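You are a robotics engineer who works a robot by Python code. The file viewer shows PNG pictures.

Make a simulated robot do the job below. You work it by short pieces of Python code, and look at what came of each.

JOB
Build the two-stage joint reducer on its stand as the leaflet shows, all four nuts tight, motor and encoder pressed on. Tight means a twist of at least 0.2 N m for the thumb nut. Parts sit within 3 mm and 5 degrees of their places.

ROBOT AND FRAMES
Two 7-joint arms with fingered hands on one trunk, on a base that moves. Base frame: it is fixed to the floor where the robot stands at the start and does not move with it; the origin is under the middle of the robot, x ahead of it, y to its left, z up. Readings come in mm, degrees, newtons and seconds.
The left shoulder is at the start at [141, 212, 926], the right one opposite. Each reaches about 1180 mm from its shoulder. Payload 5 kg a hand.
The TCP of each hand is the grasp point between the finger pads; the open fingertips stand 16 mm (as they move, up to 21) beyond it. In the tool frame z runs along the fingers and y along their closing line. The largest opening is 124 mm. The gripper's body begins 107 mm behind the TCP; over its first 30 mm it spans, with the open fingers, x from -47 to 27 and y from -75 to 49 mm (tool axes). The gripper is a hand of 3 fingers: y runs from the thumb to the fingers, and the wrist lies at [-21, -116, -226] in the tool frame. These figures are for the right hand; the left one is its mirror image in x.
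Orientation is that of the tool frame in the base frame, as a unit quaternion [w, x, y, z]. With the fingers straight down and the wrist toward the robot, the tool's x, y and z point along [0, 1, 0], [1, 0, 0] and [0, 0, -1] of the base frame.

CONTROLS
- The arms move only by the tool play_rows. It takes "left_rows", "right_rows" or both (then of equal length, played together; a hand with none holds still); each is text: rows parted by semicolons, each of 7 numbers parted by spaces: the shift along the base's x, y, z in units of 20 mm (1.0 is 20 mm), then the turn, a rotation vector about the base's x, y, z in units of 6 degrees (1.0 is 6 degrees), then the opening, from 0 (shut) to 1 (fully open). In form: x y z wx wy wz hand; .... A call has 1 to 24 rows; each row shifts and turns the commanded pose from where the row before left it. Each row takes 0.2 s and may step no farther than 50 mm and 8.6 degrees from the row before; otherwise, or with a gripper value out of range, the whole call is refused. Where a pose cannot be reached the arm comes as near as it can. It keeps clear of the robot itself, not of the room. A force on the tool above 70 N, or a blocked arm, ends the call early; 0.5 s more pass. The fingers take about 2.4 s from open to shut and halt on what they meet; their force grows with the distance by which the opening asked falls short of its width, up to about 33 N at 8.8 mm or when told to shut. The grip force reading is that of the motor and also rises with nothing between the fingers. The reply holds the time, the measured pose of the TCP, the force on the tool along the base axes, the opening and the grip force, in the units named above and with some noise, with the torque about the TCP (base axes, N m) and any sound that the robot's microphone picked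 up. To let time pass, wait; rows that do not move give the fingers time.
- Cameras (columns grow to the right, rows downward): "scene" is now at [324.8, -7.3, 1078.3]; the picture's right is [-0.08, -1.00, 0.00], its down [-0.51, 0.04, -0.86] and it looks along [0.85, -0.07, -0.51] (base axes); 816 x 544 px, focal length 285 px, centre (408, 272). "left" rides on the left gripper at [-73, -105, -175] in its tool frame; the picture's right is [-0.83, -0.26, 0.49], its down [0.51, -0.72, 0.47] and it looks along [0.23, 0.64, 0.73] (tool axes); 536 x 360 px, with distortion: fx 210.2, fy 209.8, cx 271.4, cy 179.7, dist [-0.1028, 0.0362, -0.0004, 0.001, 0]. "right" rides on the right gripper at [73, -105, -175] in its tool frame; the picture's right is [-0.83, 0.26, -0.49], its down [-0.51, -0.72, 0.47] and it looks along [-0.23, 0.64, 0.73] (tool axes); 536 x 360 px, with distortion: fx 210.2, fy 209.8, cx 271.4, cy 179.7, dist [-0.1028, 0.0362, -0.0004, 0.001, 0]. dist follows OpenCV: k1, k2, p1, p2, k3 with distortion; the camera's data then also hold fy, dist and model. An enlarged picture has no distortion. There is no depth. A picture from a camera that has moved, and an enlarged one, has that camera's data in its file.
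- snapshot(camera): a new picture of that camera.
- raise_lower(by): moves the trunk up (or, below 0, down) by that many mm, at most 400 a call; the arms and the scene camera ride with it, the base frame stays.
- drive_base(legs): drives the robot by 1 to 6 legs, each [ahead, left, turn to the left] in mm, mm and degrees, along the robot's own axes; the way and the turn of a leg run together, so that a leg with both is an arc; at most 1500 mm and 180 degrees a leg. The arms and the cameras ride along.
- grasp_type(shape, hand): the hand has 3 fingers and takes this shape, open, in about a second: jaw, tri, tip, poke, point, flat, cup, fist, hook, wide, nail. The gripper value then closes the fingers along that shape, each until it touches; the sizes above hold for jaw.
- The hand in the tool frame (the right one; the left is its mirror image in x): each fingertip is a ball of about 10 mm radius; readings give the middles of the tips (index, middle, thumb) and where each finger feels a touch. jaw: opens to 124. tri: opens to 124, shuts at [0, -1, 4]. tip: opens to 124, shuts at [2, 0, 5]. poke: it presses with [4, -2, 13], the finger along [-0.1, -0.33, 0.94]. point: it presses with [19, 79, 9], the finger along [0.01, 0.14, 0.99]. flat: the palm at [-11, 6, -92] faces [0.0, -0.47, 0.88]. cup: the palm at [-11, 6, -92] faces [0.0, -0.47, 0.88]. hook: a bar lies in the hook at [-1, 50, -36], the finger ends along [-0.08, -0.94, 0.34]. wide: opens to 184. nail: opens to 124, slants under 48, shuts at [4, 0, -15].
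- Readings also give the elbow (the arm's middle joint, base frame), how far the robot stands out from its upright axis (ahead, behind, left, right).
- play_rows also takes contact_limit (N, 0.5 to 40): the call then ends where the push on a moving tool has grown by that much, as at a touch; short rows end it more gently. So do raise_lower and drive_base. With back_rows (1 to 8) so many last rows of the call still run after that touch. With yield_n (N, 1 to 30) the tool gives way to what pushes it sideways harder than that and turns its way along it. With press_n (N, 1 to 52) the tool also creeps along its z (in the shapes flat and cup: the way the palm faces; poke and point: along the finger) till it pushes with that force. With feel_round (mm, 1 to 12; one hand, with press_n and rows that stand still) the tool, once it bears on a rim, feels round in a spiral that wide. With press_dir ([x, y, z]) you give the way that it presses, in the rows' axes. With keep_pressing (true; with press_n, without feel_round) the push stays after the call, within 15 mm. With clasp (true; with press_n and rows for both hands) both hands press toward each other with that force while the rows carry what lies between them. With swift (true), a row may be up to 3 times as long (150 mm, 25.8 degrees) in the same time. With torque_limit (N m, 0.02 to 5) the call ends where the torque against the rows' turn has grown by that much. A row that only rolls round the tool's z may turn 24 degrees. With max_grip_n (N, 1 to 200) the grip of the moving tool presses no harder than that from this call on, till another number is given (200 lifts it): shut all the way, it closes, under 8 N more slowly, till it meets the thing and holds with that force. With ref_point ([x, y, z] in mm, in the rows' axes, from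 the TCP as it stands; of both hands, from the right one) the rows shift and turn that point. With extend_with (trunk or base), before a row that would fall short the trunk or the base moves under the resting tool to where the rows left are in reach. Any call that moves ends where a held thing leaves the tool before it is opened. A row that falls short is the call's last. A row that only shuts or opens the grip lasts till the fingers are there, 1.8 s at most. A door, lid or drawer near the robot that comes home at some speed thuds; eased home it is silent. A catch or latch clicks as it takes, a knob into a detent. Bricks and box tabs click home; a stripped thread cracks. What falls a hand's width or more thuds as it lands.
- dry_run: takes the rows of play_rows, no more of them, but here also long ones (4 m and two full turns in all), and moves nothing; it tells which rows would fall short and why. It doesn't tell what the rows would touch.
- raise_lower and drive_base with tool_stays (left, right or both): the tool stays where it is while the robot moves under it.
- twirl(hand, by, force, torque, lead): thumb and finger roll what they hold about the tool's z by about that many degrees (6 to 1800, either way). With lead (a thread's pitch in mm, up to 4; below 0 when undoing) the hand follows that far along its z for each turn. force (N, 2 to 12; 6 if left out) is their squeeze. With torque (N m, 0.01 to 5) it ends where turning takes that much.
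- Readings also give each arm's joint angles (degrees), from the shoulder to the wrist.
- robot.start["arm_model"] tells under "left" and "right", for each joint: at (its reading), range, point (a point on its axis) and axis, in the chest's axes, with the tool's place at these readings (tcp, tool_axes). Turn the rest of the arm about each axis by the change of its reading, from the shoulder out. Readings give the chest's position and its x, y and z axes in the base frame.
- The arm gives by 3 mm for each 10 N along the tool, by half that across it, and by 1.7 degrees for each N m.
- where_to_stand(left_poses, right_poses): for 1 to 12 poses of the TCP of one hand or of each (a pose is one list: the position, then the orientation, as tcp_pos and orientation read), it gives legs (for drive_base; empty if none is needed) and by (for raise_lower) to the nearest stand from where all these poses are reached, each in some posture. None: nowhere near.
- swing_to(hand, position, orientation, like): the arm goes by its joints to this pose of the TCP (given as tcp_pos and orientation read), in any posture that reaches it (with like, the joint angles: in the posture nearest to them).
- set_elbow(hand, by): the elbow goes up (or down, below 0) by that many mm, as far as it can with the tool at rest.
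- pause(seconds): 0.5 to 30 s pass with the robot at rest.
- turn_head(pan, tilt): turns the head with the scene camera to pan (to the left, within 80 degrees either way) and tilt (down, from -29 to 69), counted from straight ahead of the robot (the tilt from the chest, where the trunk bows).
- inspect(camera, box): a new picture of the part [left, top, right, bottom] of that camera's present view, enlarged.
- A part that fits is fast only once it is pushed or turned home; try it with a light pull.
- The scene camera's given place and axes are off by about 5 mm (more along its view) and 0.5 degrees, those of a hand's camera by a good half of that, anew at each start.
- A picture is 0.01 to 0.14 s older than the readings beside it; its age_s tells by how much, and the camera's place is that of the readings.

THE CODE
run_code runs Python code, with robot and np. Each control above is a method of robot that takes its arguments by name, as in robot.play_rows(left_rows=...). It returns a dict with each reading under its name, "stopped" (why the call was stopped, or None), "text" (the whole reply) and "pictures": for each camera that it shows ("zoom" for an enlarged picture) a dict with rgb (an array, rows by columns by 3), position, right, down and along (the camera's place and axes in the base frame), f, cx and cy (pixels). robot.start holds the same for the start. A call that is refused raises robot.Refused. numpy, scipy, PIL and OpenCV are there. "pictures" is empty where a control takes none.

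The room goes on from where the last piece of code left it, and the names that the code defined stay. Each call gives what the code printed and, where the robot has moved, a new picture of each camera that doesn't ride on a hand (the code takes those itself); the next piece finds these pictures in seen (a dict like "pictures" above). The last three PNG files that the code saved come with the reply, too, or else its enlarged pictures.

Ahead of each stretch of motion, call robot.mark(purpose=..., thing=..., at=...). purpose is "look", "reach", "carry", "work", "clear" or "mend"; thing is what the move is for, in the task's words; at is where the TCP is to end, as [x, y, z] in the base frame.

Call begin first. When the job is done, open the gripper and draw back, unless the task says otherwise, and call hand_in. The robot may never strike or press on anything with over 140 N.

Request:
begin()

```text
The code runs in /workdir/runs/start0.
time_s: 0.0
left_tcp_pos: [587.8, 337.6, 1126.2]
left_orientation: [0.001, 0.707, 0.707, 0.0]
left_ft_force: [0.6, 0.5, 0.6]
left_ft_torque: [-0.01, -0.02, 0.02]
left_grip_width: 123.4
left_finger_force: 0.0
left_shape: jaw
left_fingertips: [[-8.9, 70.6, 4.1], [16.3, 71.2, 5.4], [0.2, -72.5, 3.0]]
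left_joint angles: [153.1, 64.5, -49.4, 114.5, 93.1, -115.2, 48.0]
left_elbow: [351.2, 631.7, 1023.3]
right_tcp_pos: [620.0, -263.4, 1171.0]
right_orientation: [0.0, 0.707, 0.707, 0.001]
right_ft_force: [-0.2, -0.2, 0.2]
right_ft_torque: [0.01, -0.01, 0.0]
right_grip_width: 123.6
right_finger_force: 0.0
right_shape: jaw
right_fingertips: [[8.9, 70.6, 3.8], [-15.8, 71.9, 4.9], [-0.1, -71.4, 2.4]]
right_joint angles: [161.5, 54.0, -57.5, 108.0, 92.2, -115.2, 52.9]
right_elbow: [403.7, -580.6, 1086.0]
trunk travel left (down, up): [-125.0, 438.0]
robot x, y, heading: [1.4, -1.5, -0.0]
stands out: [716.0, 306.0, 725.0, 675.0]
chest position: [127.2, 0.1, 939.5]
chest axes: [[0.7178, 0.0, -0.6962], [0.0, 1.0, 0.0], [0.6962, 0.0, 0.7178]]
head pan, tilt: [-4.5, 31.0]
at 0 s; pictures: scene
```

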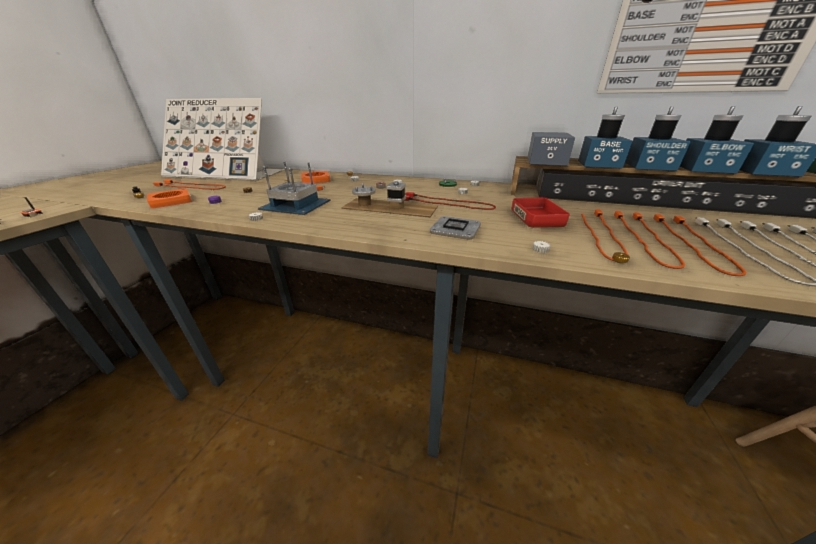

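```python
from PIL import Image
import json
print(robot.start.keys())
print({k:v for k,v in robot.start['pictures']['scene'].items() if k!='rgb'})
print(json.dumps(robot.start['arm_model']))
r=robot.inspect(camera='scene', box=[150,90,280,185])
z=r['pictures']['zoom']; print(z['rgb'].shape,{k:v for k,v in z.items() if k!='rgb'})
Image.fromarray(z['rgb']).save('a.png')
r=robot.inspect(camera='scene', box=[120,140,350,240])
Image.fromarray(r['pictures']['zoom']['rgb']).save('b.png')
r=robot.inspect(camera='scene', box=[330,150,580,270])
Image.fromarray(r['pictures']['zoom']['rgb']).save('c.png')
```

```text
dict_keys(['stopped', 'text', 'time_s', 'left_tcp_pos', 'left_orientation', 'left_ft_force', 'left_ft_torque', 'left_grip_width', 'left_finger_force', 'left_shape', 'left_fingertips', 'left_joint angles', 'left_elbow', 'right_tcp_pos', 'right_orientation', 'right_ft_force', 'right_ft_torque', 'right_grip_width', 'right_finger_force', 'right_shape', 'right_fingertips', 'right_joint angles', 'right_elbow', 'trunk travel left (down, up)', 'robot x, y, heading', 'stands out', 'chest position', 'chest axes', 'head pan, tilt', 'pictures', 'arm_model'])
{'position': array([ 324.8,   -7.3, 1078.3]), 'right': array([-0.0778, -0.997 ,  0.    ]), 'down': array([-0.5134,  0.04  , -0.8572]), 'along': array([ 0.8546, -0.0667, -0.5149]), 'f': 285.0, 'cx': 408.0, 'cy': 272.0, 'age_s': 0.109}
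{"left": {"at": [153.13, 64.55, -49.43, 114.55, 93.06, -115.17, 47.97], "range": [[-66.0, 170.0], [-23.0, 147.0], [-147.0, 147.0], [2.0, 144.0], [-164.0, 164.0], [-115.0, 115.0], [-172.0, 172.0]], "point": [[20.0, 127.9, 0.0], [20.0, 211.7, 0.0], [47.9, 341.3, 55.0], [103.2, 632.0, 215.9], [59.4, 561.6, 335.9], [-38.6, 359.8, 535.5], [15.8, 359.8, 527.0]], "axis": [[0.0, -1.0, 0.0], [-0.892, 0.0, 0.452], [-0.1942, -0.9029, -0.3834], [0.943, -0.2795, 0.1805], [0.3264, 0.6721, -0.6647], [-0.1148, -0.6698, -0.7336], [-0.988, 0.0, 0.1546]], "slides": [false, false, false, false, false, false, false], "tcp": [201.5, 338.4, 454.1], "tool_axes": [[-0.0001, 1.0, -0.0003], [0.7181, 0.0003, 0.696], [0.696, -0.0002, -0.7181]]}, "right": {"at": [161.52, 54.03, -57.54, 108.05, 92.25, -115.17, 52.91], "range": [[-66.0, 170.0], [-23.0, 147.0], [-147.0, 147.0], [2.0, 144.0], [-164.0, 164.0], [-115.0, 115.0], [-172.0, 172.0]], "point": [[20.0, -128.0, 0.0], [20.0, -211.7, 0.0], [46.7, -327.9, 79.9], [98.6, -581.1, 295.8], [54.2, -501.3, 409.5], [-46.7, -284.5, 591.1], [7.7, -284.5, 582.7]], "axis": [[0.0, -1.0, 0.0], [0.9484, 0.0, -0.317], [0.1862, -0.8094, 0.557], [-0.9379, -0.3152, -0.1446], [-0.3359, 0.7219, 0.605], [0.1231, -0.6032, 0.788], [0.988, 0.0, -0.1543]], "slides": [false, false, false, false, false, false, false], "tcp": [193.4, -263.1, 509.9], "tool_axes": [[0.0, 1.0, 0.0001], [0.7179, -0.0001, 0.6962], [0.6962, 0.0001, -0.7179]]}}
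(544, 816, 3) {'position': array([ 324.8,   -7.3, 1078.3]), 'right': array([-0.0778, -0.997 ,  0.    ]), 'down': array([-0.5134,  0.04  , -0.8572]), 'along': array([ 0.8546, -0.0667, -0.5149]), 'f': 1631.8, 'cx': 1513.2, 'cy': 1042.2, 'age_s': 0.109}
at 0 s; pictures: a.png, b.png, c.png
```

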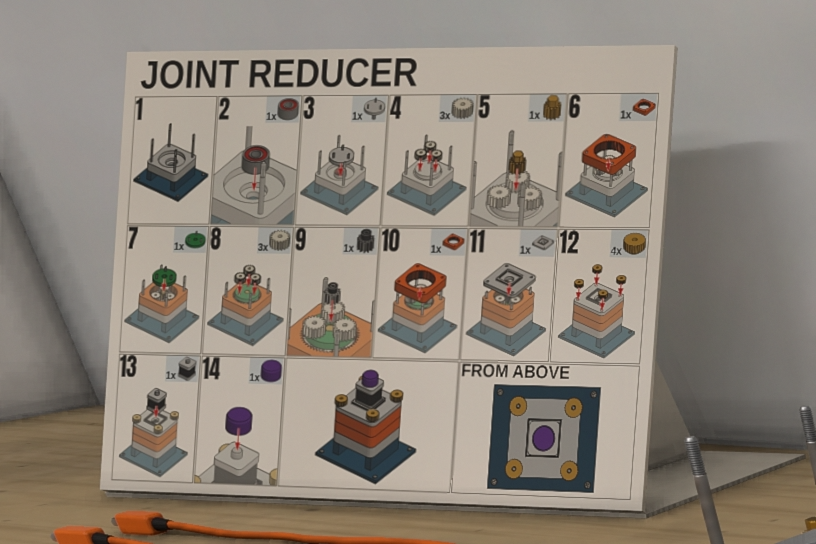

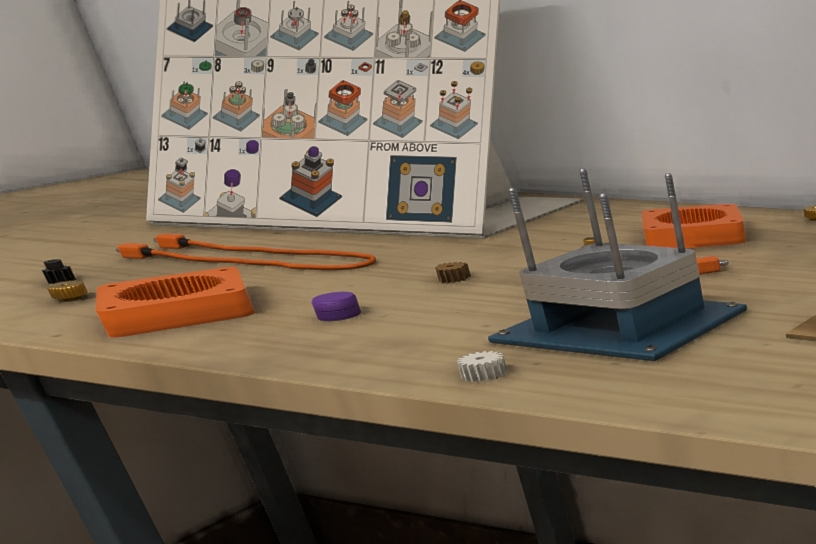

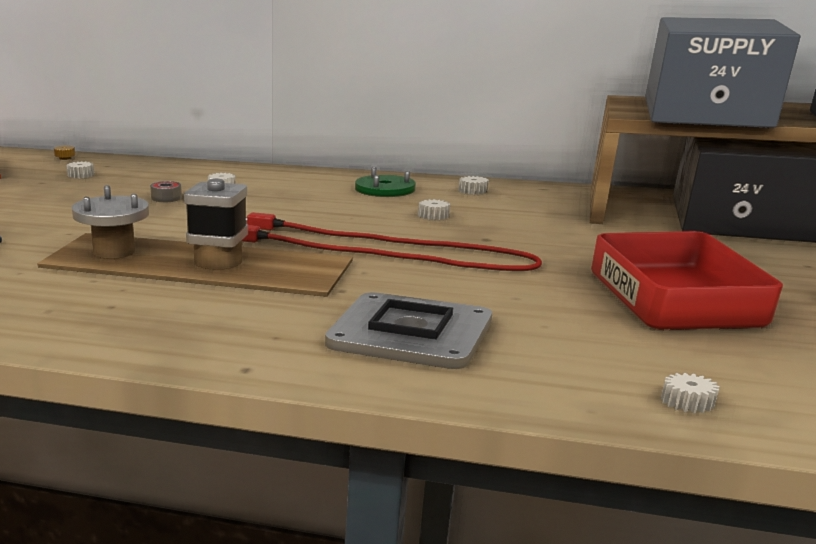

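```python
def zoom(cam, box, name=None):
    r=robot.inspect(camera=cam, box=[int(b) for b in box])
    z=r['pictures']['zoom']
    if name: Image.fromarray(z['rgb']).save(name)
    return z
S0=robot.start['pictures']['scene']
z1=zoom('scene',[250,145,386,236],'a.png')
z2=zoom('scene',[360,160,496,250],'b.png')
z3=zoom('scene',[500,190,680,310],'c.png')
```

```text
at 0 s; pictures: a.png, b.png, c.png
```

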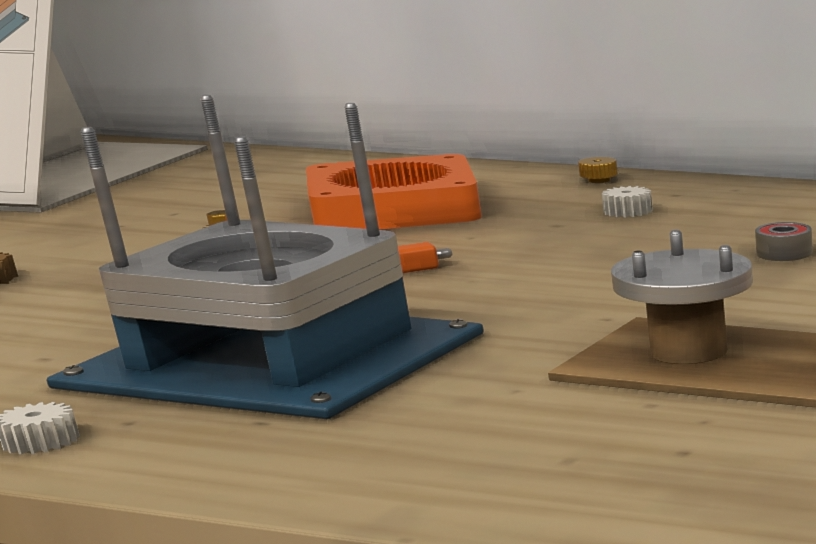

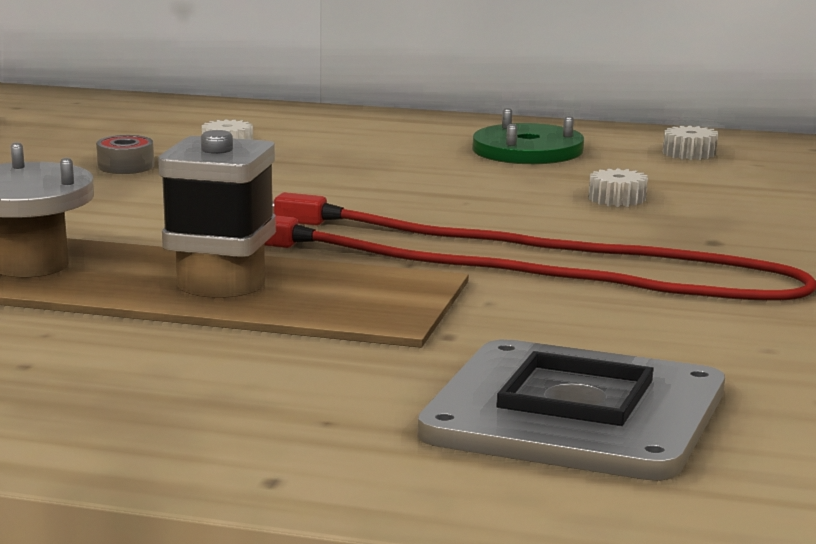

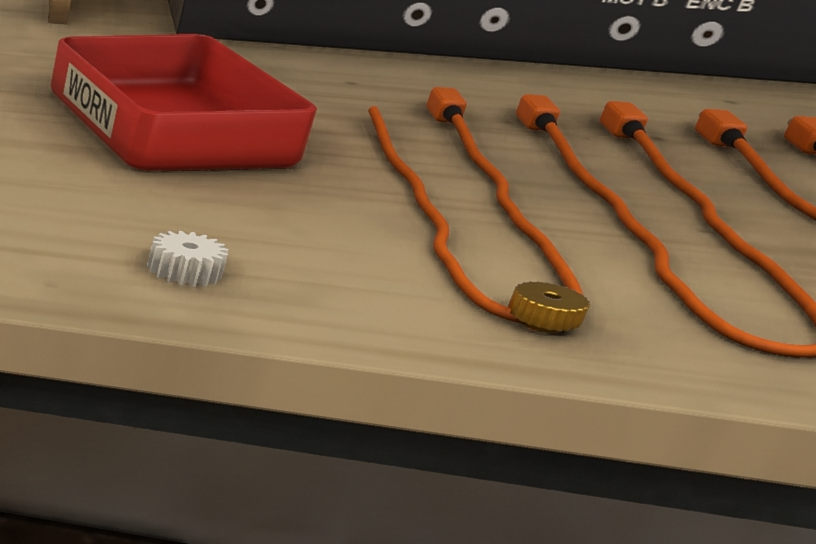

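```python
z4=zoom('scene',[120,165,256,225],'a.png')
z=zoom('scene',[163,98,233,145]); Image.fromarray(z['rgb']).save('b.png')
z=zoom('scene',[200,98,270,145]); Image.fromarray(z['rgb']).save('c.png')
```

```text
at 0 s; pictures: a.png, b.png, c.png
```

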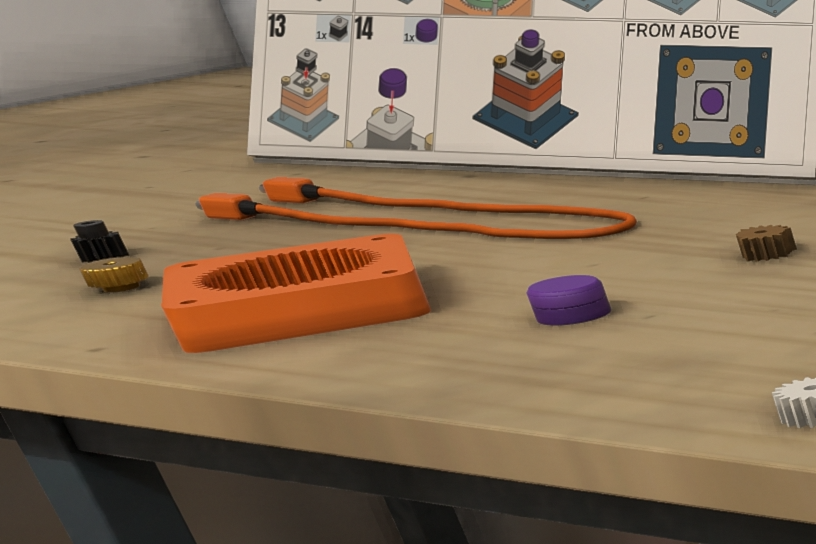

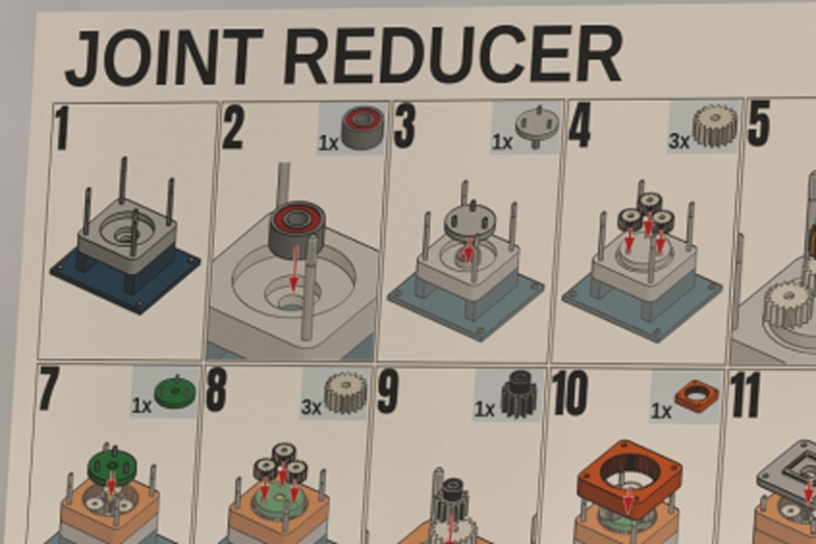

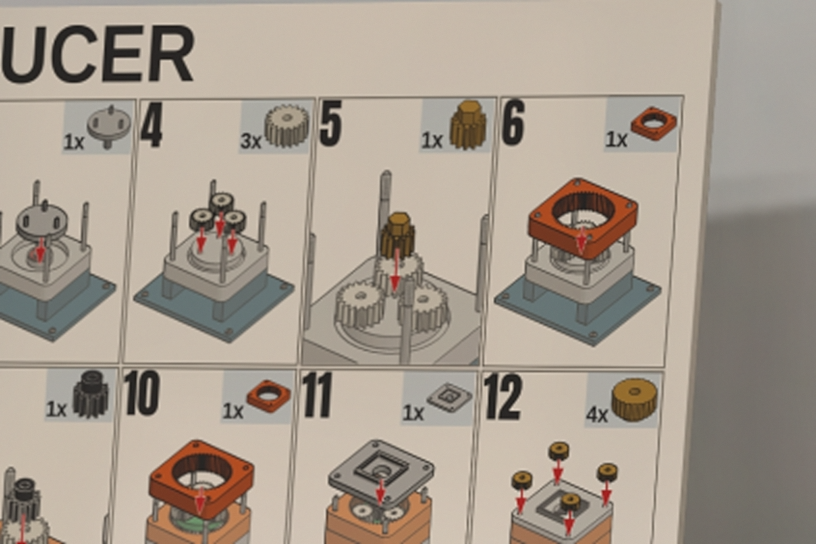

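```python
z=zoom('scene',[0,150,150,250],'a.png')
z=zoom('scene',[640,190,816,307],'b.png')
z=zoom('scene',[500,90,816,300],'c.png')
```

```text
at 0 s; pictures: a.png, b.png, c.png
```

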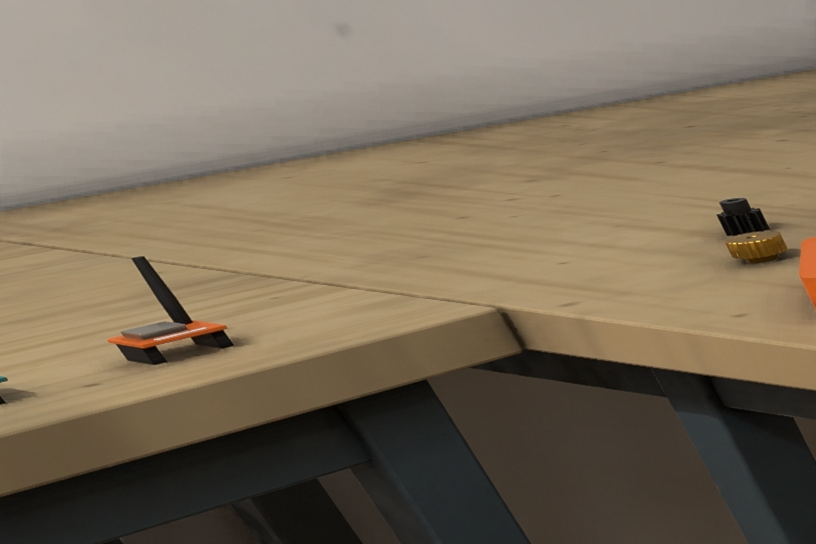

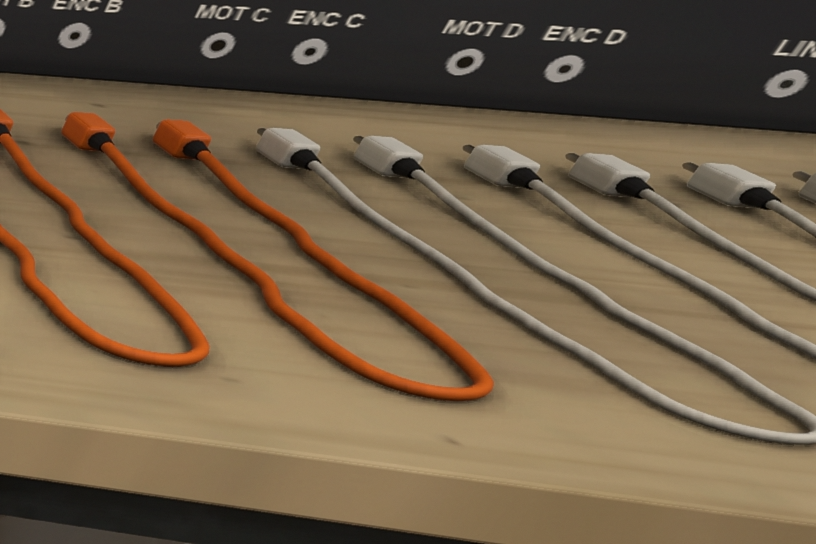

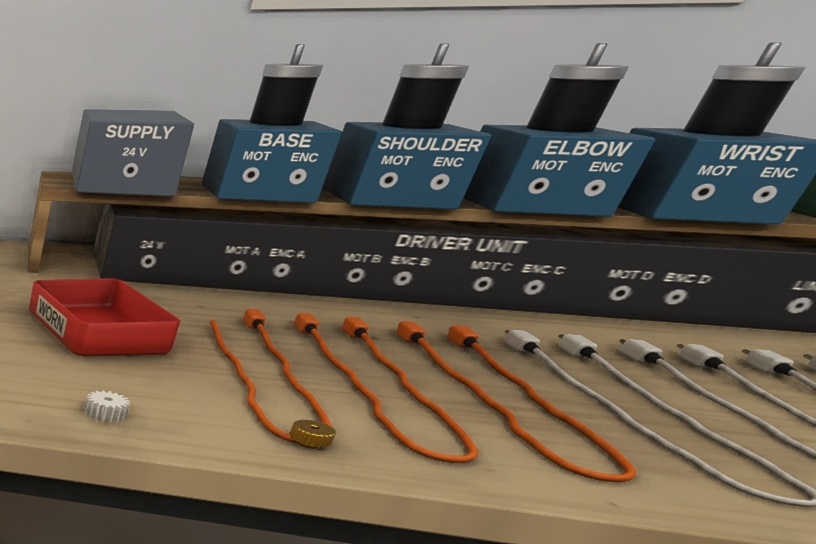

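```python
def ray(P,u,v):
    if 'dist' in P and P.get('dist') is not None:
        import cv2
        K=np.array([[P['f'],0,P['cx']],[0,P.get('fy',P['f']),P['cy']],[0,0,1]])
        x,y=cv2.undistortPointsIter(np.array([[[u,v]]],float),K,np.array(P['dist'],float),None,None,(3,50,1e-9))[0,0]
    else:
        x=(u-P['cx'])/P['f']; y=(v-P['cy'])/P['f']
    d=np.array(P['along'])+x*np.array(P['right'])+y*np.array(P['down'])
    return np.array(P['position'],float), d/np.linalg.norm(d)
def onz(P,u,v,z):
    o,d=ray(P,u,v); return o+d*(z-o[2])/d[2]
def proj(P,X):
    X=np.atleast_2d(np.array(X,float))-np.array(P['position'])
    c=np.stack([X@np.array(P['right']),X@np.array(P['down']),X@np.array(P['along'])],1)
    x=c[:,0]/c[:,2]; y=c[:,1]/c[:,2]
    if P.get('dist') is not None:
        k1,k2,p1,p2,k3=P['dist']; r2=x*x+y*y; s=1+k1*r2+k2*r2*r2+k3*r2**3
        x,y=x*s+2*p1*x*y+p2*(r2+2*x*x), y*s+p1*(r2+2*y*y)+2*p2*x*y
        out=np.stack([P['f']*x+P['cx'],P.get('fy',P['f'])*y+P['cy']],1)
    else: out=np.stack([P['f']*x+P['cx'],P['f']*y+P['cy']],1)
    return out.squeeze()
def tri(obs):
    A=np.zeros((3,3));b=np.zeros(3); rs=[]
    for P,u,v in obs:
        o,d=ray(P,u,v); M=np.eye(3)-np.outer(d,d); A+=M; b+=M@o; rs.append((o,M))
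    X=np.linalg.solve(A,b)
    return X,[round(float(np.linalg.norm(M@(X-o))),2) for o,M in rs]
np.set_printoptions(precision=2,suppress=True,linewidth=150)
foot=onz(S0,433,457,0); print(foot)
for z in [650,700,750,800,850]: print(z,proj(S0,foot+[0,0,z]))
for H in [720,760,800]:
    print(H,[onz(S0,u,v,H) for u,v in [(93,207),(440,250),(816,297),(0,231),(160,163),(510,183)]])
z=zoom('scene',[380,230,516,320],'a.png')
z=zoom('scene',[380,400,516,490],'b.png')
```

```text
[ 842.66 -136.33    0.  ]
650 [445.49 312.78]
700 [446.98 295.49]
750 [448.6  276.77]
800 [450.36 256.43]
850 [452.27 234.25]
720 [array([1511.3, 1143.8,  720. ]), array([1031.85, -152.41,  720.  ]), array([ 748.73, -912.31,  720.  ]), array([1276.25, 1232.37,  720.  ]), array([2467.51, 1497.41,  720.  ]), array([1755.43, -639.24,  720.  ])]
760 [array([1378.84, 1015.3 ,  760.  ]), array([ 952.91, -136.21,  760.  ]), array([ 701.41, -811.27,  760.  ]), array([1170.03, 1093.98,  760.  ]), array([2228.31, 1329.42,  760.  ]), array([1595.72, -568.69,  760.  ])]
800 [array([1246.38,  886.79,  800.  ]), array([ 873.98, -120.01,  800.  ]), array([ 654.08, -710.24,  800.  ]), array([1063.81,  955.58,  800.  ]), array([1989.1 , 1161.44,  800.  ]), array([1436.01, -498.14,  800.  ])]
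at 0 s; pictures: a.png, b.png
```

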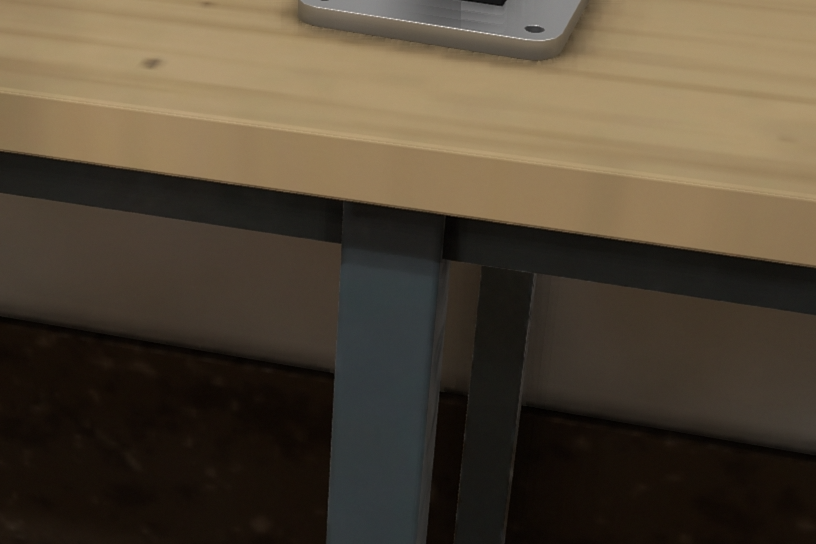

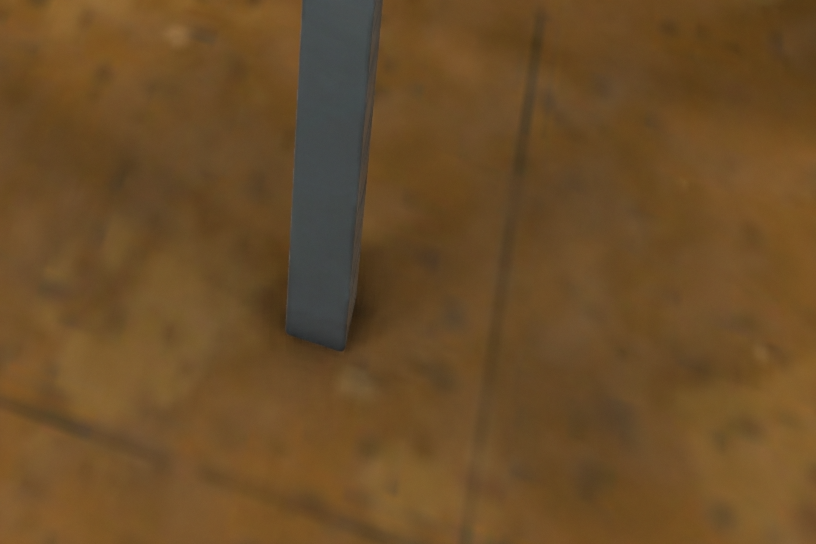

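```python
def snap(cam,name=None,scale=1):
    r=robot.snapshot(camera=cam); P=r['pictures'][cam]
    if name:
        im=Image.fromarray(P['rgb'])
        if scale!=1: im=im.resize((int(im.width*scale),int(im.height*scale)),Image.LANCZOS)
        im.save(name)
    return P
L0=snap('left','a.png',2); R0=snap('right','b.png',2)
print({k:v for k,v in L0.items() if k!='rgb'})
```

```text
{'position': array([ 481.9,  265.3, 1301.8]), 'right': array([-0.26, -0.83, -0.49]), 'down': array([-0.72,  0.51, -0.47]), 'along': array([ 0.64,  0.23, -0.73]), 'f': 210.2, 'cx': 271.4, 'cy': 179.7, 'fy': 209.8, 'dist': array([-0.1 ,  0.04, -0.  ,  0.  ,  0.  ]), 'model': 'radial', 'age_s': 0.091}
at 0 s; pictures: a.png, b.png
```

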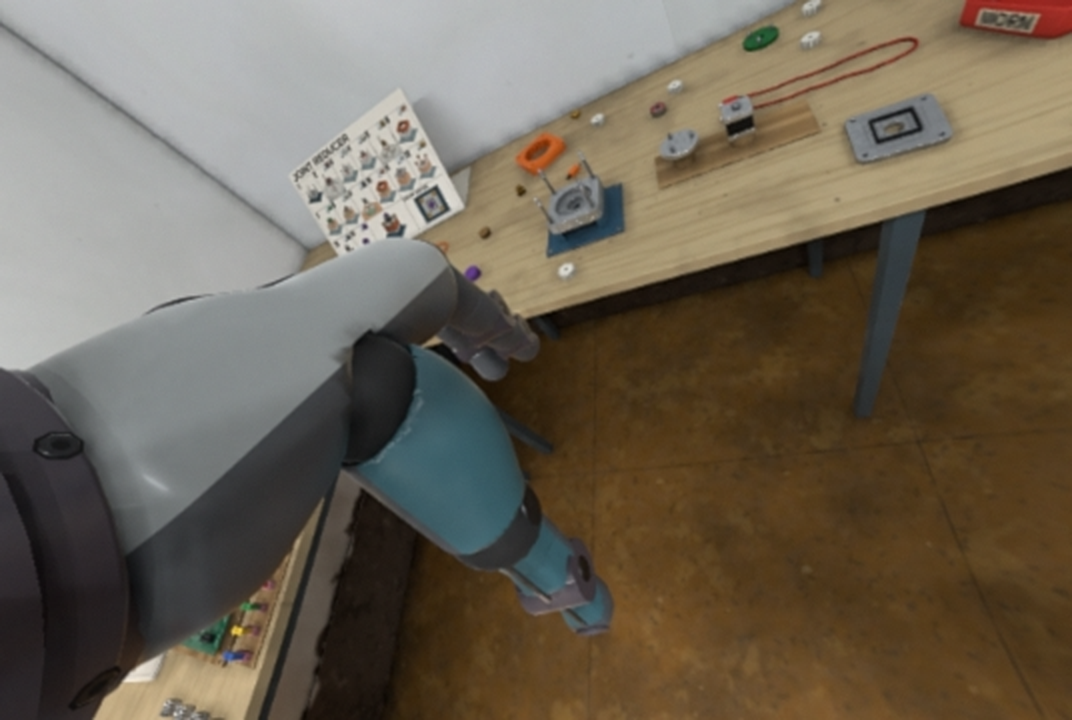

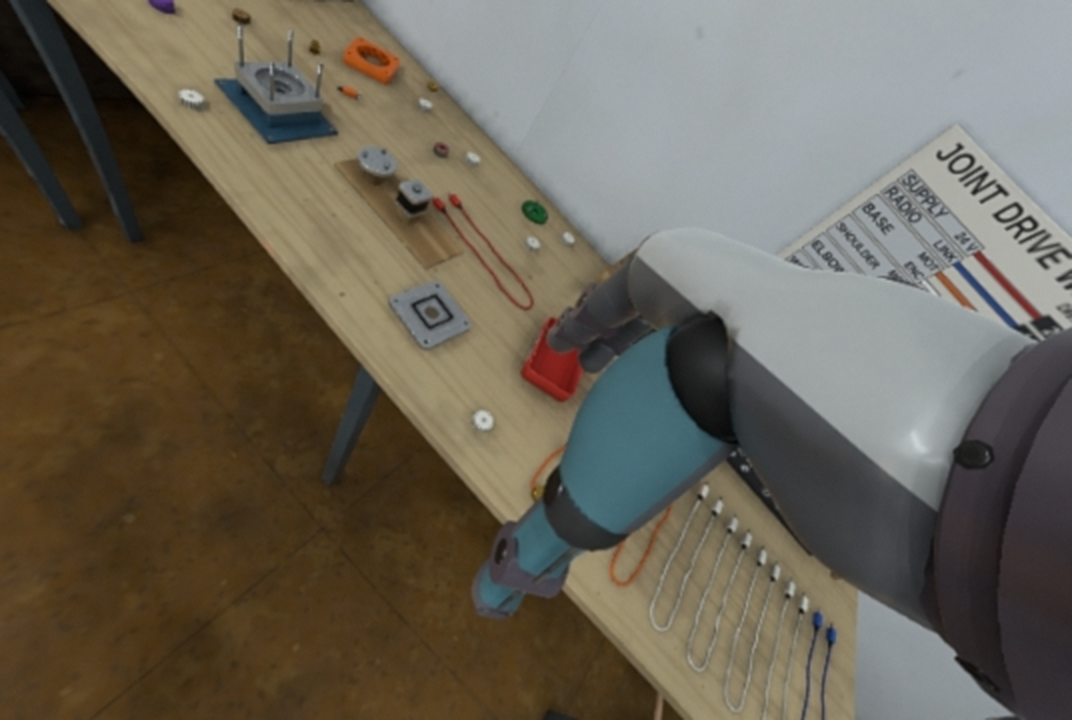

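```python
Lz=zoom('left',[220,40,370,150],'a.png')
Rz=zoom('right',[80,0,240,107],'b.png')
Rz2=zoom('right',[160,70,320,230],'c.png')
for P in (Lz,Rz,Rz2): print(P['rgb'].shape,{k:v for k,v in P.items() if k!='rgb'})
```

```text
(357, 536, 3) {'position': array([ 481.9,  265.3, 1301.8]), 'right': array([-0.26, -0.83, -0.49]), 'down': array([-0.72,  0.51, -0.47]), 'along': array([ 0.64,  0.23, -0.73]), 'f': 635.6, 'cx': 192.1, 'cy': 447.4, 'age_s': 0.091}
(357, 536, 3) {'position': array([ 517.1, -188. , 1346.5]), 'right': array([ 0.26, -0.83,  0.49]), 'down': array([-0.72, -0.51, -0.47]), 'along': array([ 0.64, -0.23, -0.73]), 'f': 626.3, 'cx': 624.0, 'cy': 577.3, 'age_s': 0.117}
(357, 536, 3) {'position': array([ 517.1, -188. , 1346.5]), 'right': array([ 0.26, -0.83,  0.49]), 'down': array([-0.72, -0.51, -0.47]), 'along': array([ 0.64, -0.23, -0.73]), 'f': 447.5, 'cx': 339.7, 'cy': 246.2, 'age_s': 0.117}
at 0 s; pictures: a.png, b.png, c.png
```

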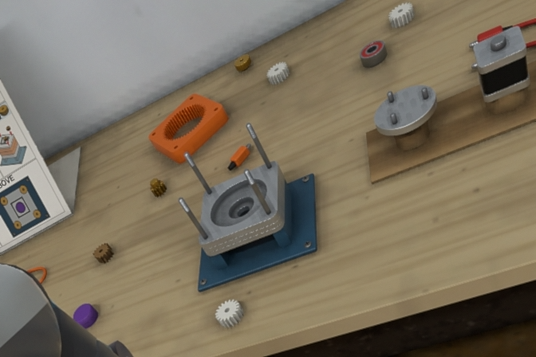

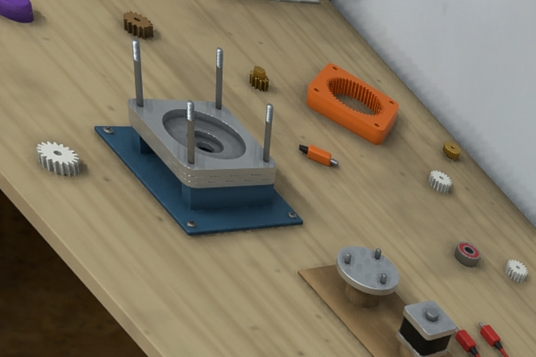

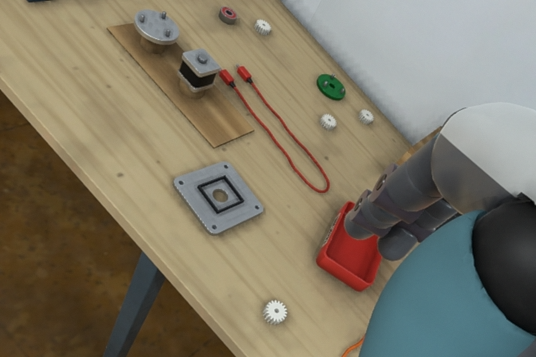

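```python
np.set_printoptions(precision=1,suppress=True,linewidth=150)
for n,a,b,c in [('FL',(88,128),(181,199),(135,42)),('BL',(207,96),(187,154),(219,48)),('FR',(241,138),(247,171),(190,102)),('BR',(351,103),(250,125),(269,105)),
  ('screwFL',(73,369),(203,282),(108,130)),('screwFR',(320,396),(307,245),(191,224)),('screwBR',(458,323),(305,180),(292,214)),
  ('planet',(34,413),(229,311),(58,154)),('board',(549,378),(371,183),(298,272)),('bearing',(783,229),(372,50),(469,250)),('nut',(598,162),(242,60),(452,149))]:
    print(n,*tri([(z1,*a),(Lz,*b),(Rz,*c)]))
```

```text
FL [1119.7  300.3  934.3] [0.98, 3.01, 3.52]
BL [1190.9  270.8  935.2] [1.19, 3.86, 4.74]
FR [1089.5  228.   934.9] [0.86, 3.79, 4.32]
BR [1158.3  197.8  936.2] [0.63, 3.9, 4.38]
screwFL [1116.7  333.   830.3] [1.15, 3.6, 4.67]
screwFR [1065.1  210.4  831.4] [0.96, 3.62, 4.37]
screwBR [1168.8  168.4  831.8] [1.25, 4.06, 4.88]
planet [1040.6  320.5  835.6] [0.98, 4.57, 5.4]
board [1098.6  116.2  826.5] [1.45, 3.17, 4.47]
bearing [1303.4    9.1  841.2] [0.99, 3.77, 4.37]
nut [1502.   130.6  839. ] [0.98, 2.06, 3.0]
at 0 s; pictures: none, as the robot has not moved
```

```python
H=824
e=[onz(S0,u,v,H) for u,v in [(93,207),(440,250),(816,297)]]; print(e)
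d=e[0]-e[2]; ang=np.degrees(np.arctan2(d[1],d[0]))-90; print(ang)
def T(p):
    a=np.radians(ang); return np.array([p[0]*np.cos(a)+p[1]*np.sin(a),-p[0]*np.sin(a)+p[1]*np.cos(a),p[2]])
print('edge',[T(p) for p in e], 'side table', T(onz(S0,0,231,H)),'wall',T(onz(S0,510,183,H)),T(onz(S0,160,163,H)))
parts={'p1':(256,214,12),'p2':(355,177,12),'p3':(398,181,12),'p4':(463,190,12),'p5':(475,182,12),'p6':(541,244,12),'worn':(247,188,12),
'ring1':(168,195,20),'ring2':(315,174,20),'green':(448,182,6),'black':(135,186,20),'nutL':(139,193,10),'nutB':(350,172,10),'nutR':(621,255,14),'brass':(286,181,20),'enc':(214,197,12),'cover':(456,225,8),'motor':(396,183,70),'carrier':(364,189,35),'bearing':(380.5,183,12)}
for k,(u,v,h) in parts.items():
    p=onz(S0,u,v,H+h); print(k,p,T(p))
print('stand',T([1139,249,900]))
```

```text
[array([1166.9,  809.7,  824. ]), array([ 826.6, -110.3,  824. ]), array([ 625.7, -649.6,  824. ])]
-20.348782246185635
edge [array([ 812.5, 1164.9,  824. ]), array([813.4, 184. , 824. ]), array([ 812.5, -391.5,  824. ])] side table [ 634.3 1165.9  824. ] wall [1415.    38.7  824. ] [1361.6 1636.2  824. ]
p1 [1036.9  317.9  836. ] [861.7 658.6 836. ]
p2 [1424.6  104.1  836. ] [1299.5  593.   836. ]
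p3 [1350.7  -52.   836. ] [1284.5  420.9  836. ]
p4 [1216.5 -251.7  836. ] [1228.1  187.   836. ]
p5 [1315.4 -318.6  836. ] [1344.1  158.7  836. ]
p6 [ 813.5 -308.8  836. ] [870.2  -6.6 836. ]
worn [1294.8  440.6  836. ] [1060.8  863.3  836. ]
ring1 [1200.5  623.   844. ] [ 908.9 1001.5  844. ]
ring2 [1449.3  253.3  844. ] [1270.7  741.5  844. ]
green [1347.5 -230.2  830. ] [1343.4  252.7  830. ]
black [1316.   793.9  844. ] [ 957.8 1202.   844. ]
nutL [1267.8  753.2  834. ] [ 926.8 1147.1  834. ]
nutB [1523.4  132.1  834. ] [1382.4  653.6  834. ]
nutR [ 753.3 -429.2  838. ] [ 855.6 -140.4  838. ]
brass [1346.6  330.1  844. ] [1147.7  777.7  844. ]
enc [1198.   496.4  836. ] [950.6 882.  836. ]
cover [ 935.5 -166.3  832. ] [935.  169.3 832. ]
motor [1083.9  -35.   894. ] [1028.4  344.   894. ]
carrier [1164.9   55.2  859. ] [1073.   456.8  859. ]
bearing [1326.9    9.4  836. ] [1240.8  470.2  836. ]
stand [981.3 629.5 900. ]
at 0 s; pictures: none, as the robot has not moved
```

```python
from scipy.spatial.transform import Rotation as Rot
R_DOWN=np.array([[0,1,0],[1,0,0],[0,0,-1]],float).T
def Rz(a): return Rot.from_euler('z',a,degrees=True).as_matrix()
def Rdown(yaw): return Rz(yaw)@R_DOWN
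def quat(R):
    q=Rot.from_matrix(R).as_quat(); return [float(q[3]),float(q[0]),float(q[1]),float(q[2])]
def mat(q): return Rot.from_quat([q[1],q[2],q[3],q[0]]).as_matrix()
def W(u,v,z=0):
    a=np.radians(ang); return np.array([u*np.cos(a)-v*np.sin(a),u*np.sin(a)+v*np.cos(a),z])
def pose(p,yaw): return [float(x) for x in p]+quat(Rdown(yaw))
lp=[pose(W(981,630,870),ang),pose(W(981,630,1050),ang),pose(W(958,1202,835),ang),pose(W(1271,741,835),ang),pose(W(862,659,835),ang),pose(W(1382,654,835),ang)]
rp=[pose(W(981,630,870),ang),pose(W(981,630,1050),ang),pose(W(856,-140,835),ang),pose(W(1344,159,835),ang),pose(W(1300,593,835),ang)]
r=robot.where_to_stand(left_poses=lp,right_poses=rp); print(r['text'])
import inspect as _i
print([m for m in dir(robot) if not m.startswith('_')])
```

```text
legs: [[525.0, 300.0, 0.0]]
by: -100.0
['Refused', 'start']
at 0 s; pictures: scene
```

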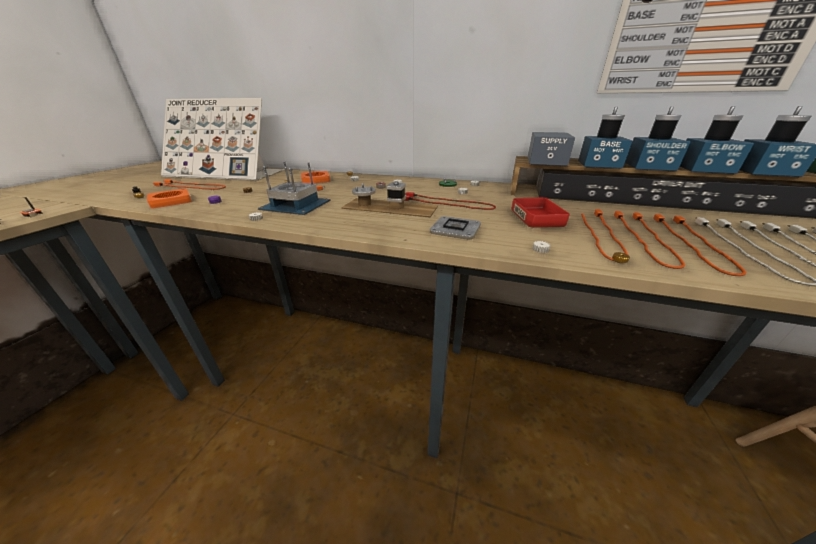

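```python
robot.mark(purpose='reach',thing='reducer stand',at=[900,330,1126])
r=robot.raise_lower(by=200,tool_stays='both'); print(r['text'])
```

```text
time_s: 3.5
left_tcp_pos: [586.9, 339.8, 1124.3]
left_orientation: [0.0, 0.707, 0.707, -0.001]
left_ft_force: [0.0, 0.1, -0.1]
left_ft_torque: [0.02, 0.0, 0.0]
left_grip_width: 123.4
left_finger_force: 0.0
left_shape: jaw
left_fingertips: [[-8.9, 70.6, 4.1], [16.3, 71.2, 5.4], [0.2, -72.5, 3.0]]
left_joint angles: [126.5, 77.4, -60.2, 128.7, 82.1, -91.4, 49.4]
left_elbow: [223.5, 674.3, 1156.5]
right_tcp_pos: [620.9, -262.8, 1170.2]
right_orientation: [0.0, 0.707, 0.707, 0.001]
right_ft_force: [-0.2, 0.0, 0.2]
right_ft_torque: [0.05, 0.0, -0.02]
right_grip_width: 123.6
right_finger_force: 0.1
right_shape: jaw
right_fingertips: [[8.9, 70.6, 3.8], [-15.8, 71.9, 4.9], [-0.1, -71.4, 2.4]]
right_joint angles: [136.8, 65.0, -67.2, 123.9, 82.2, -96.2, 56.5]
right_elbow: [316.3, -630.9, 1200.7]
trunk travel left (down, up): [-325.0, 238.0]
robot x, y, heading: [1.4, -1.5, -0.0]
stands out: [717.0, 290.0, 758.0, 719.0]
chest position: [71.9, 0.8, 1143.7]
chest axes: [[0.8303, 0.0, -0.5574], [0.0, 1.0, 0.0], [0.5574, 0.0, 0.8303]]
head pan, tilt: [-4.5, 31.0]
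at 4 s; pictures: scene
```

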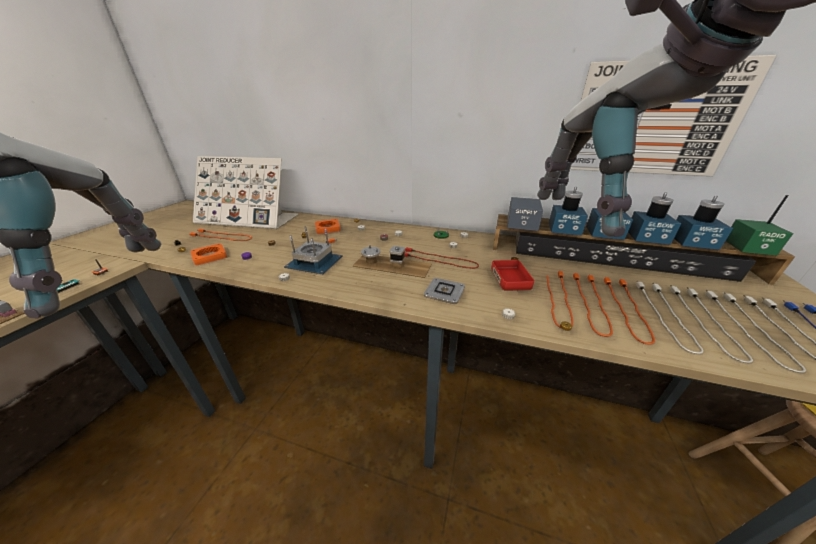

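```python
S1=seen['scene']; print({k:v for k,v in S1.items() if k!='rgb'})
s1a=zoom('scene',[150,190,300,290],'a.png')
s1b=zoom('scene',[280,200,430,300],'b.png')
s1c=zoom('scene',[410,210,600,340],'c.png')
```

```text
{'position': array([ 258.5,   -7.3, 1299.5]), 'right': array([-0.1, -1. ,  0. ]), 'down': array([-0.5,  0. , -0.9]), 'along': array([ 0.9, -0.1, -0.5]), 'f': 285.0, 'cx': 408.0, 'cy': 272.0, 'age_s': 0.106}
at 4 s; pictures: a.png, b.png, c.png
```

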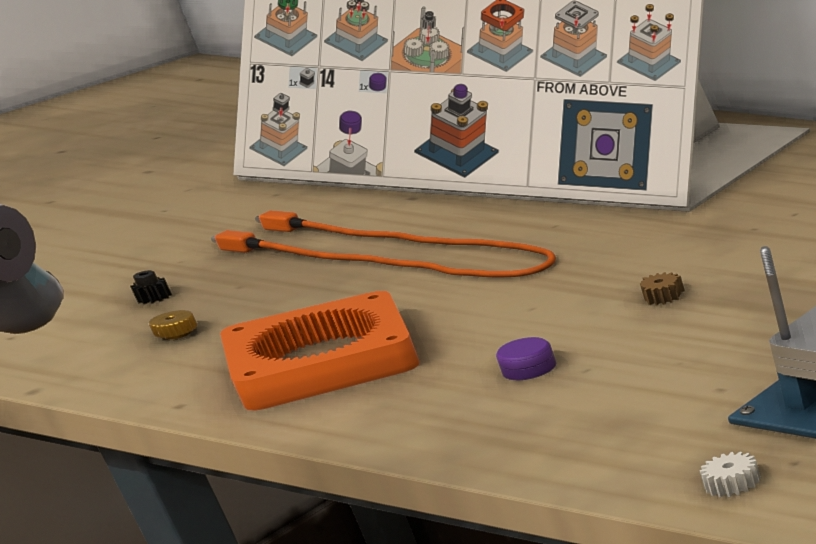

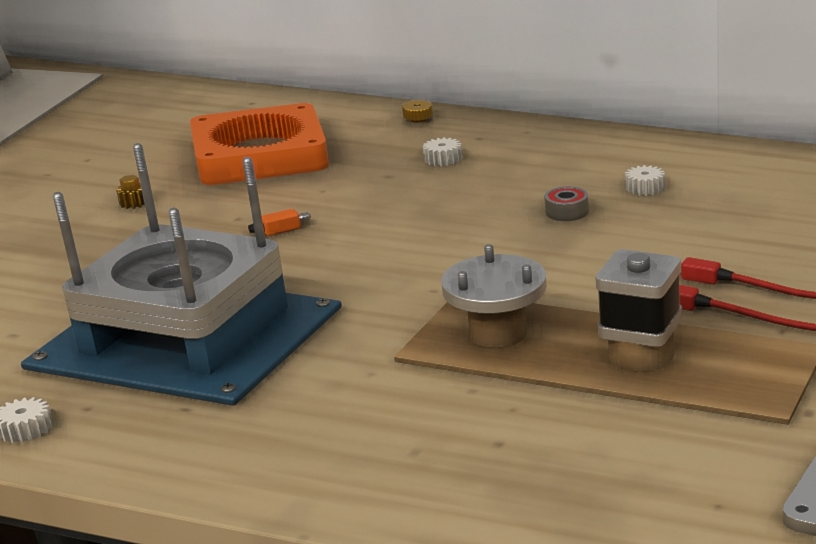

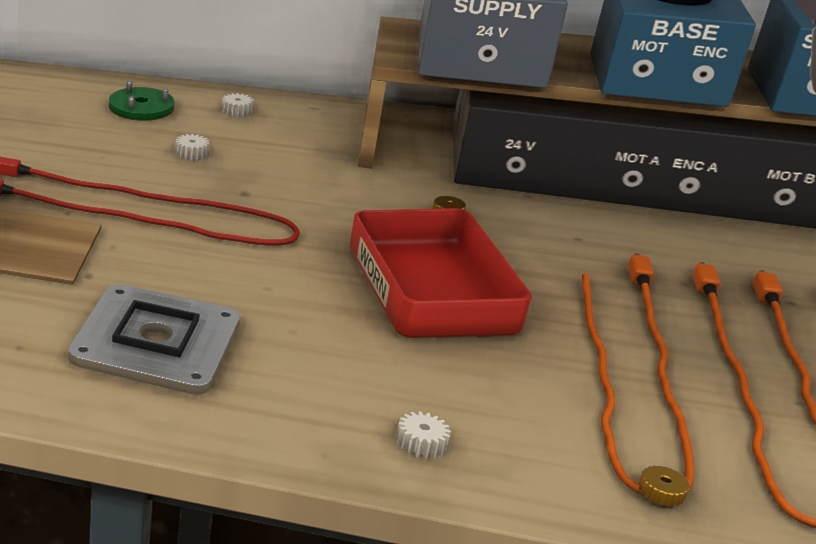

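```python
tgt=W(390,570)[:2]-np.array([1.4,-1.5]); th=np.radians(ang)
V=np.array([[np.sin(th)/th,-(1-np.cos(th))/th],[(1-np.cos(th))/th,np.sin(th)/th]])
al=np.linalg.solve(V,tgt); print(al)
robot.mark(purpose='reach',thing='reducer stand',at=[1050,-60,1170])
r=robot.drive_base(legs=[[float(al[0]),float(al[1]),float(ang)]]); print(r['text'])
print(T([r['robot x, y, heading'][0],r['robot x, y, heading'][1],0]))
```

```text
[485.5 496. ]
time_s: 8.2
left_tcp_pos: [1230.8, 518.3, 1123.4]
left_orientation: [0.0, 0.819, 0.574, -0.002]
left_ft_force: [0.9, -0.1, 0.4]
left_ft_torque: [0.01, 0.04, 0.02]
left_grip_width: 123.4
left_finger_force: 0.2
left_shape: jaw
left_fingertips: [[-8.9, 70.6, 4.1], [16.3, 71.2, 5.4], [0.2, -72.5, 3.0]]
left_joint angles: [126.6, 77.3, -60.2, 128.7, 82.1, -91.5, 49.3]
left_elbow: [1001.3, 954.9, 1154.5]
right_tcp_pos: [1056.0, -59.3, 1170.5]
right_orientation: [0.0, 0.819, 0.574, -0.001]
right_ft_force: [-0.5, 0.4, -0.1]
right_ft_torque: [-0.03, 0.02, -0.03]
right_grip_width: 123.6
right_finger_force: 0.1
right_shape: jaw
right_fingertips: [[8.9, 70.6, 3.8], [-15.8, 71.9, 4.9], [-0.1, -71.4, 2.4]]
right_joint angles: [136.9, 65.0, -67.2, 123.9, 82.2, -96.2, 56.5]
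right_elbow: [641.8, -299.7, 1196.8]
trunk travel left (down, up): [-323.0, 240.0]
robot x, y, heading: [560.5, 398.7, -19.9]
stands out: [717.0, 289.0, 759.0, 718.0]
chest position: [631.8, 374.6, 1143.1]
chest axes: [[0.7803, -0.2829, -0.5578], [0.3404, 0.9403, -0.0007], [0.5247, -0.1893, 0.83]]
head pan, tilt: [-4.5, 31.0]
[386.9 568.7   0. ]
at 8 s; pictures: scene
```

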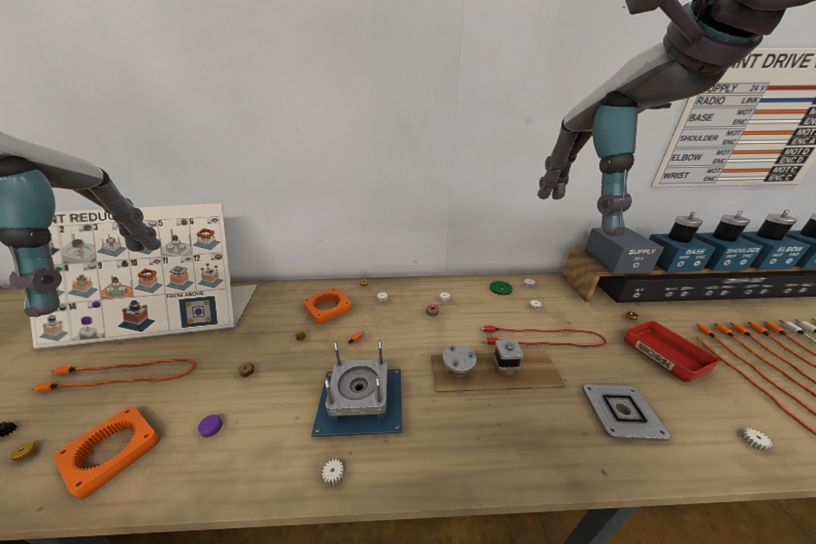

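```python
S2=seen['scene']
L2=snap('left'); R2=snap('right')
Image.fromarray(np.hstack([L2['rgb'],R2['rgb']])).resize((1608,540),Image.LANCZOS).save('a.png')
s2a=zoom('scene',[290,335,426,440],'b.png')
s2b=zoom('scene',[25,245,175,350],'c.png')
```

```text
at 8 s; pictures: a.png, b.png, c.png
```

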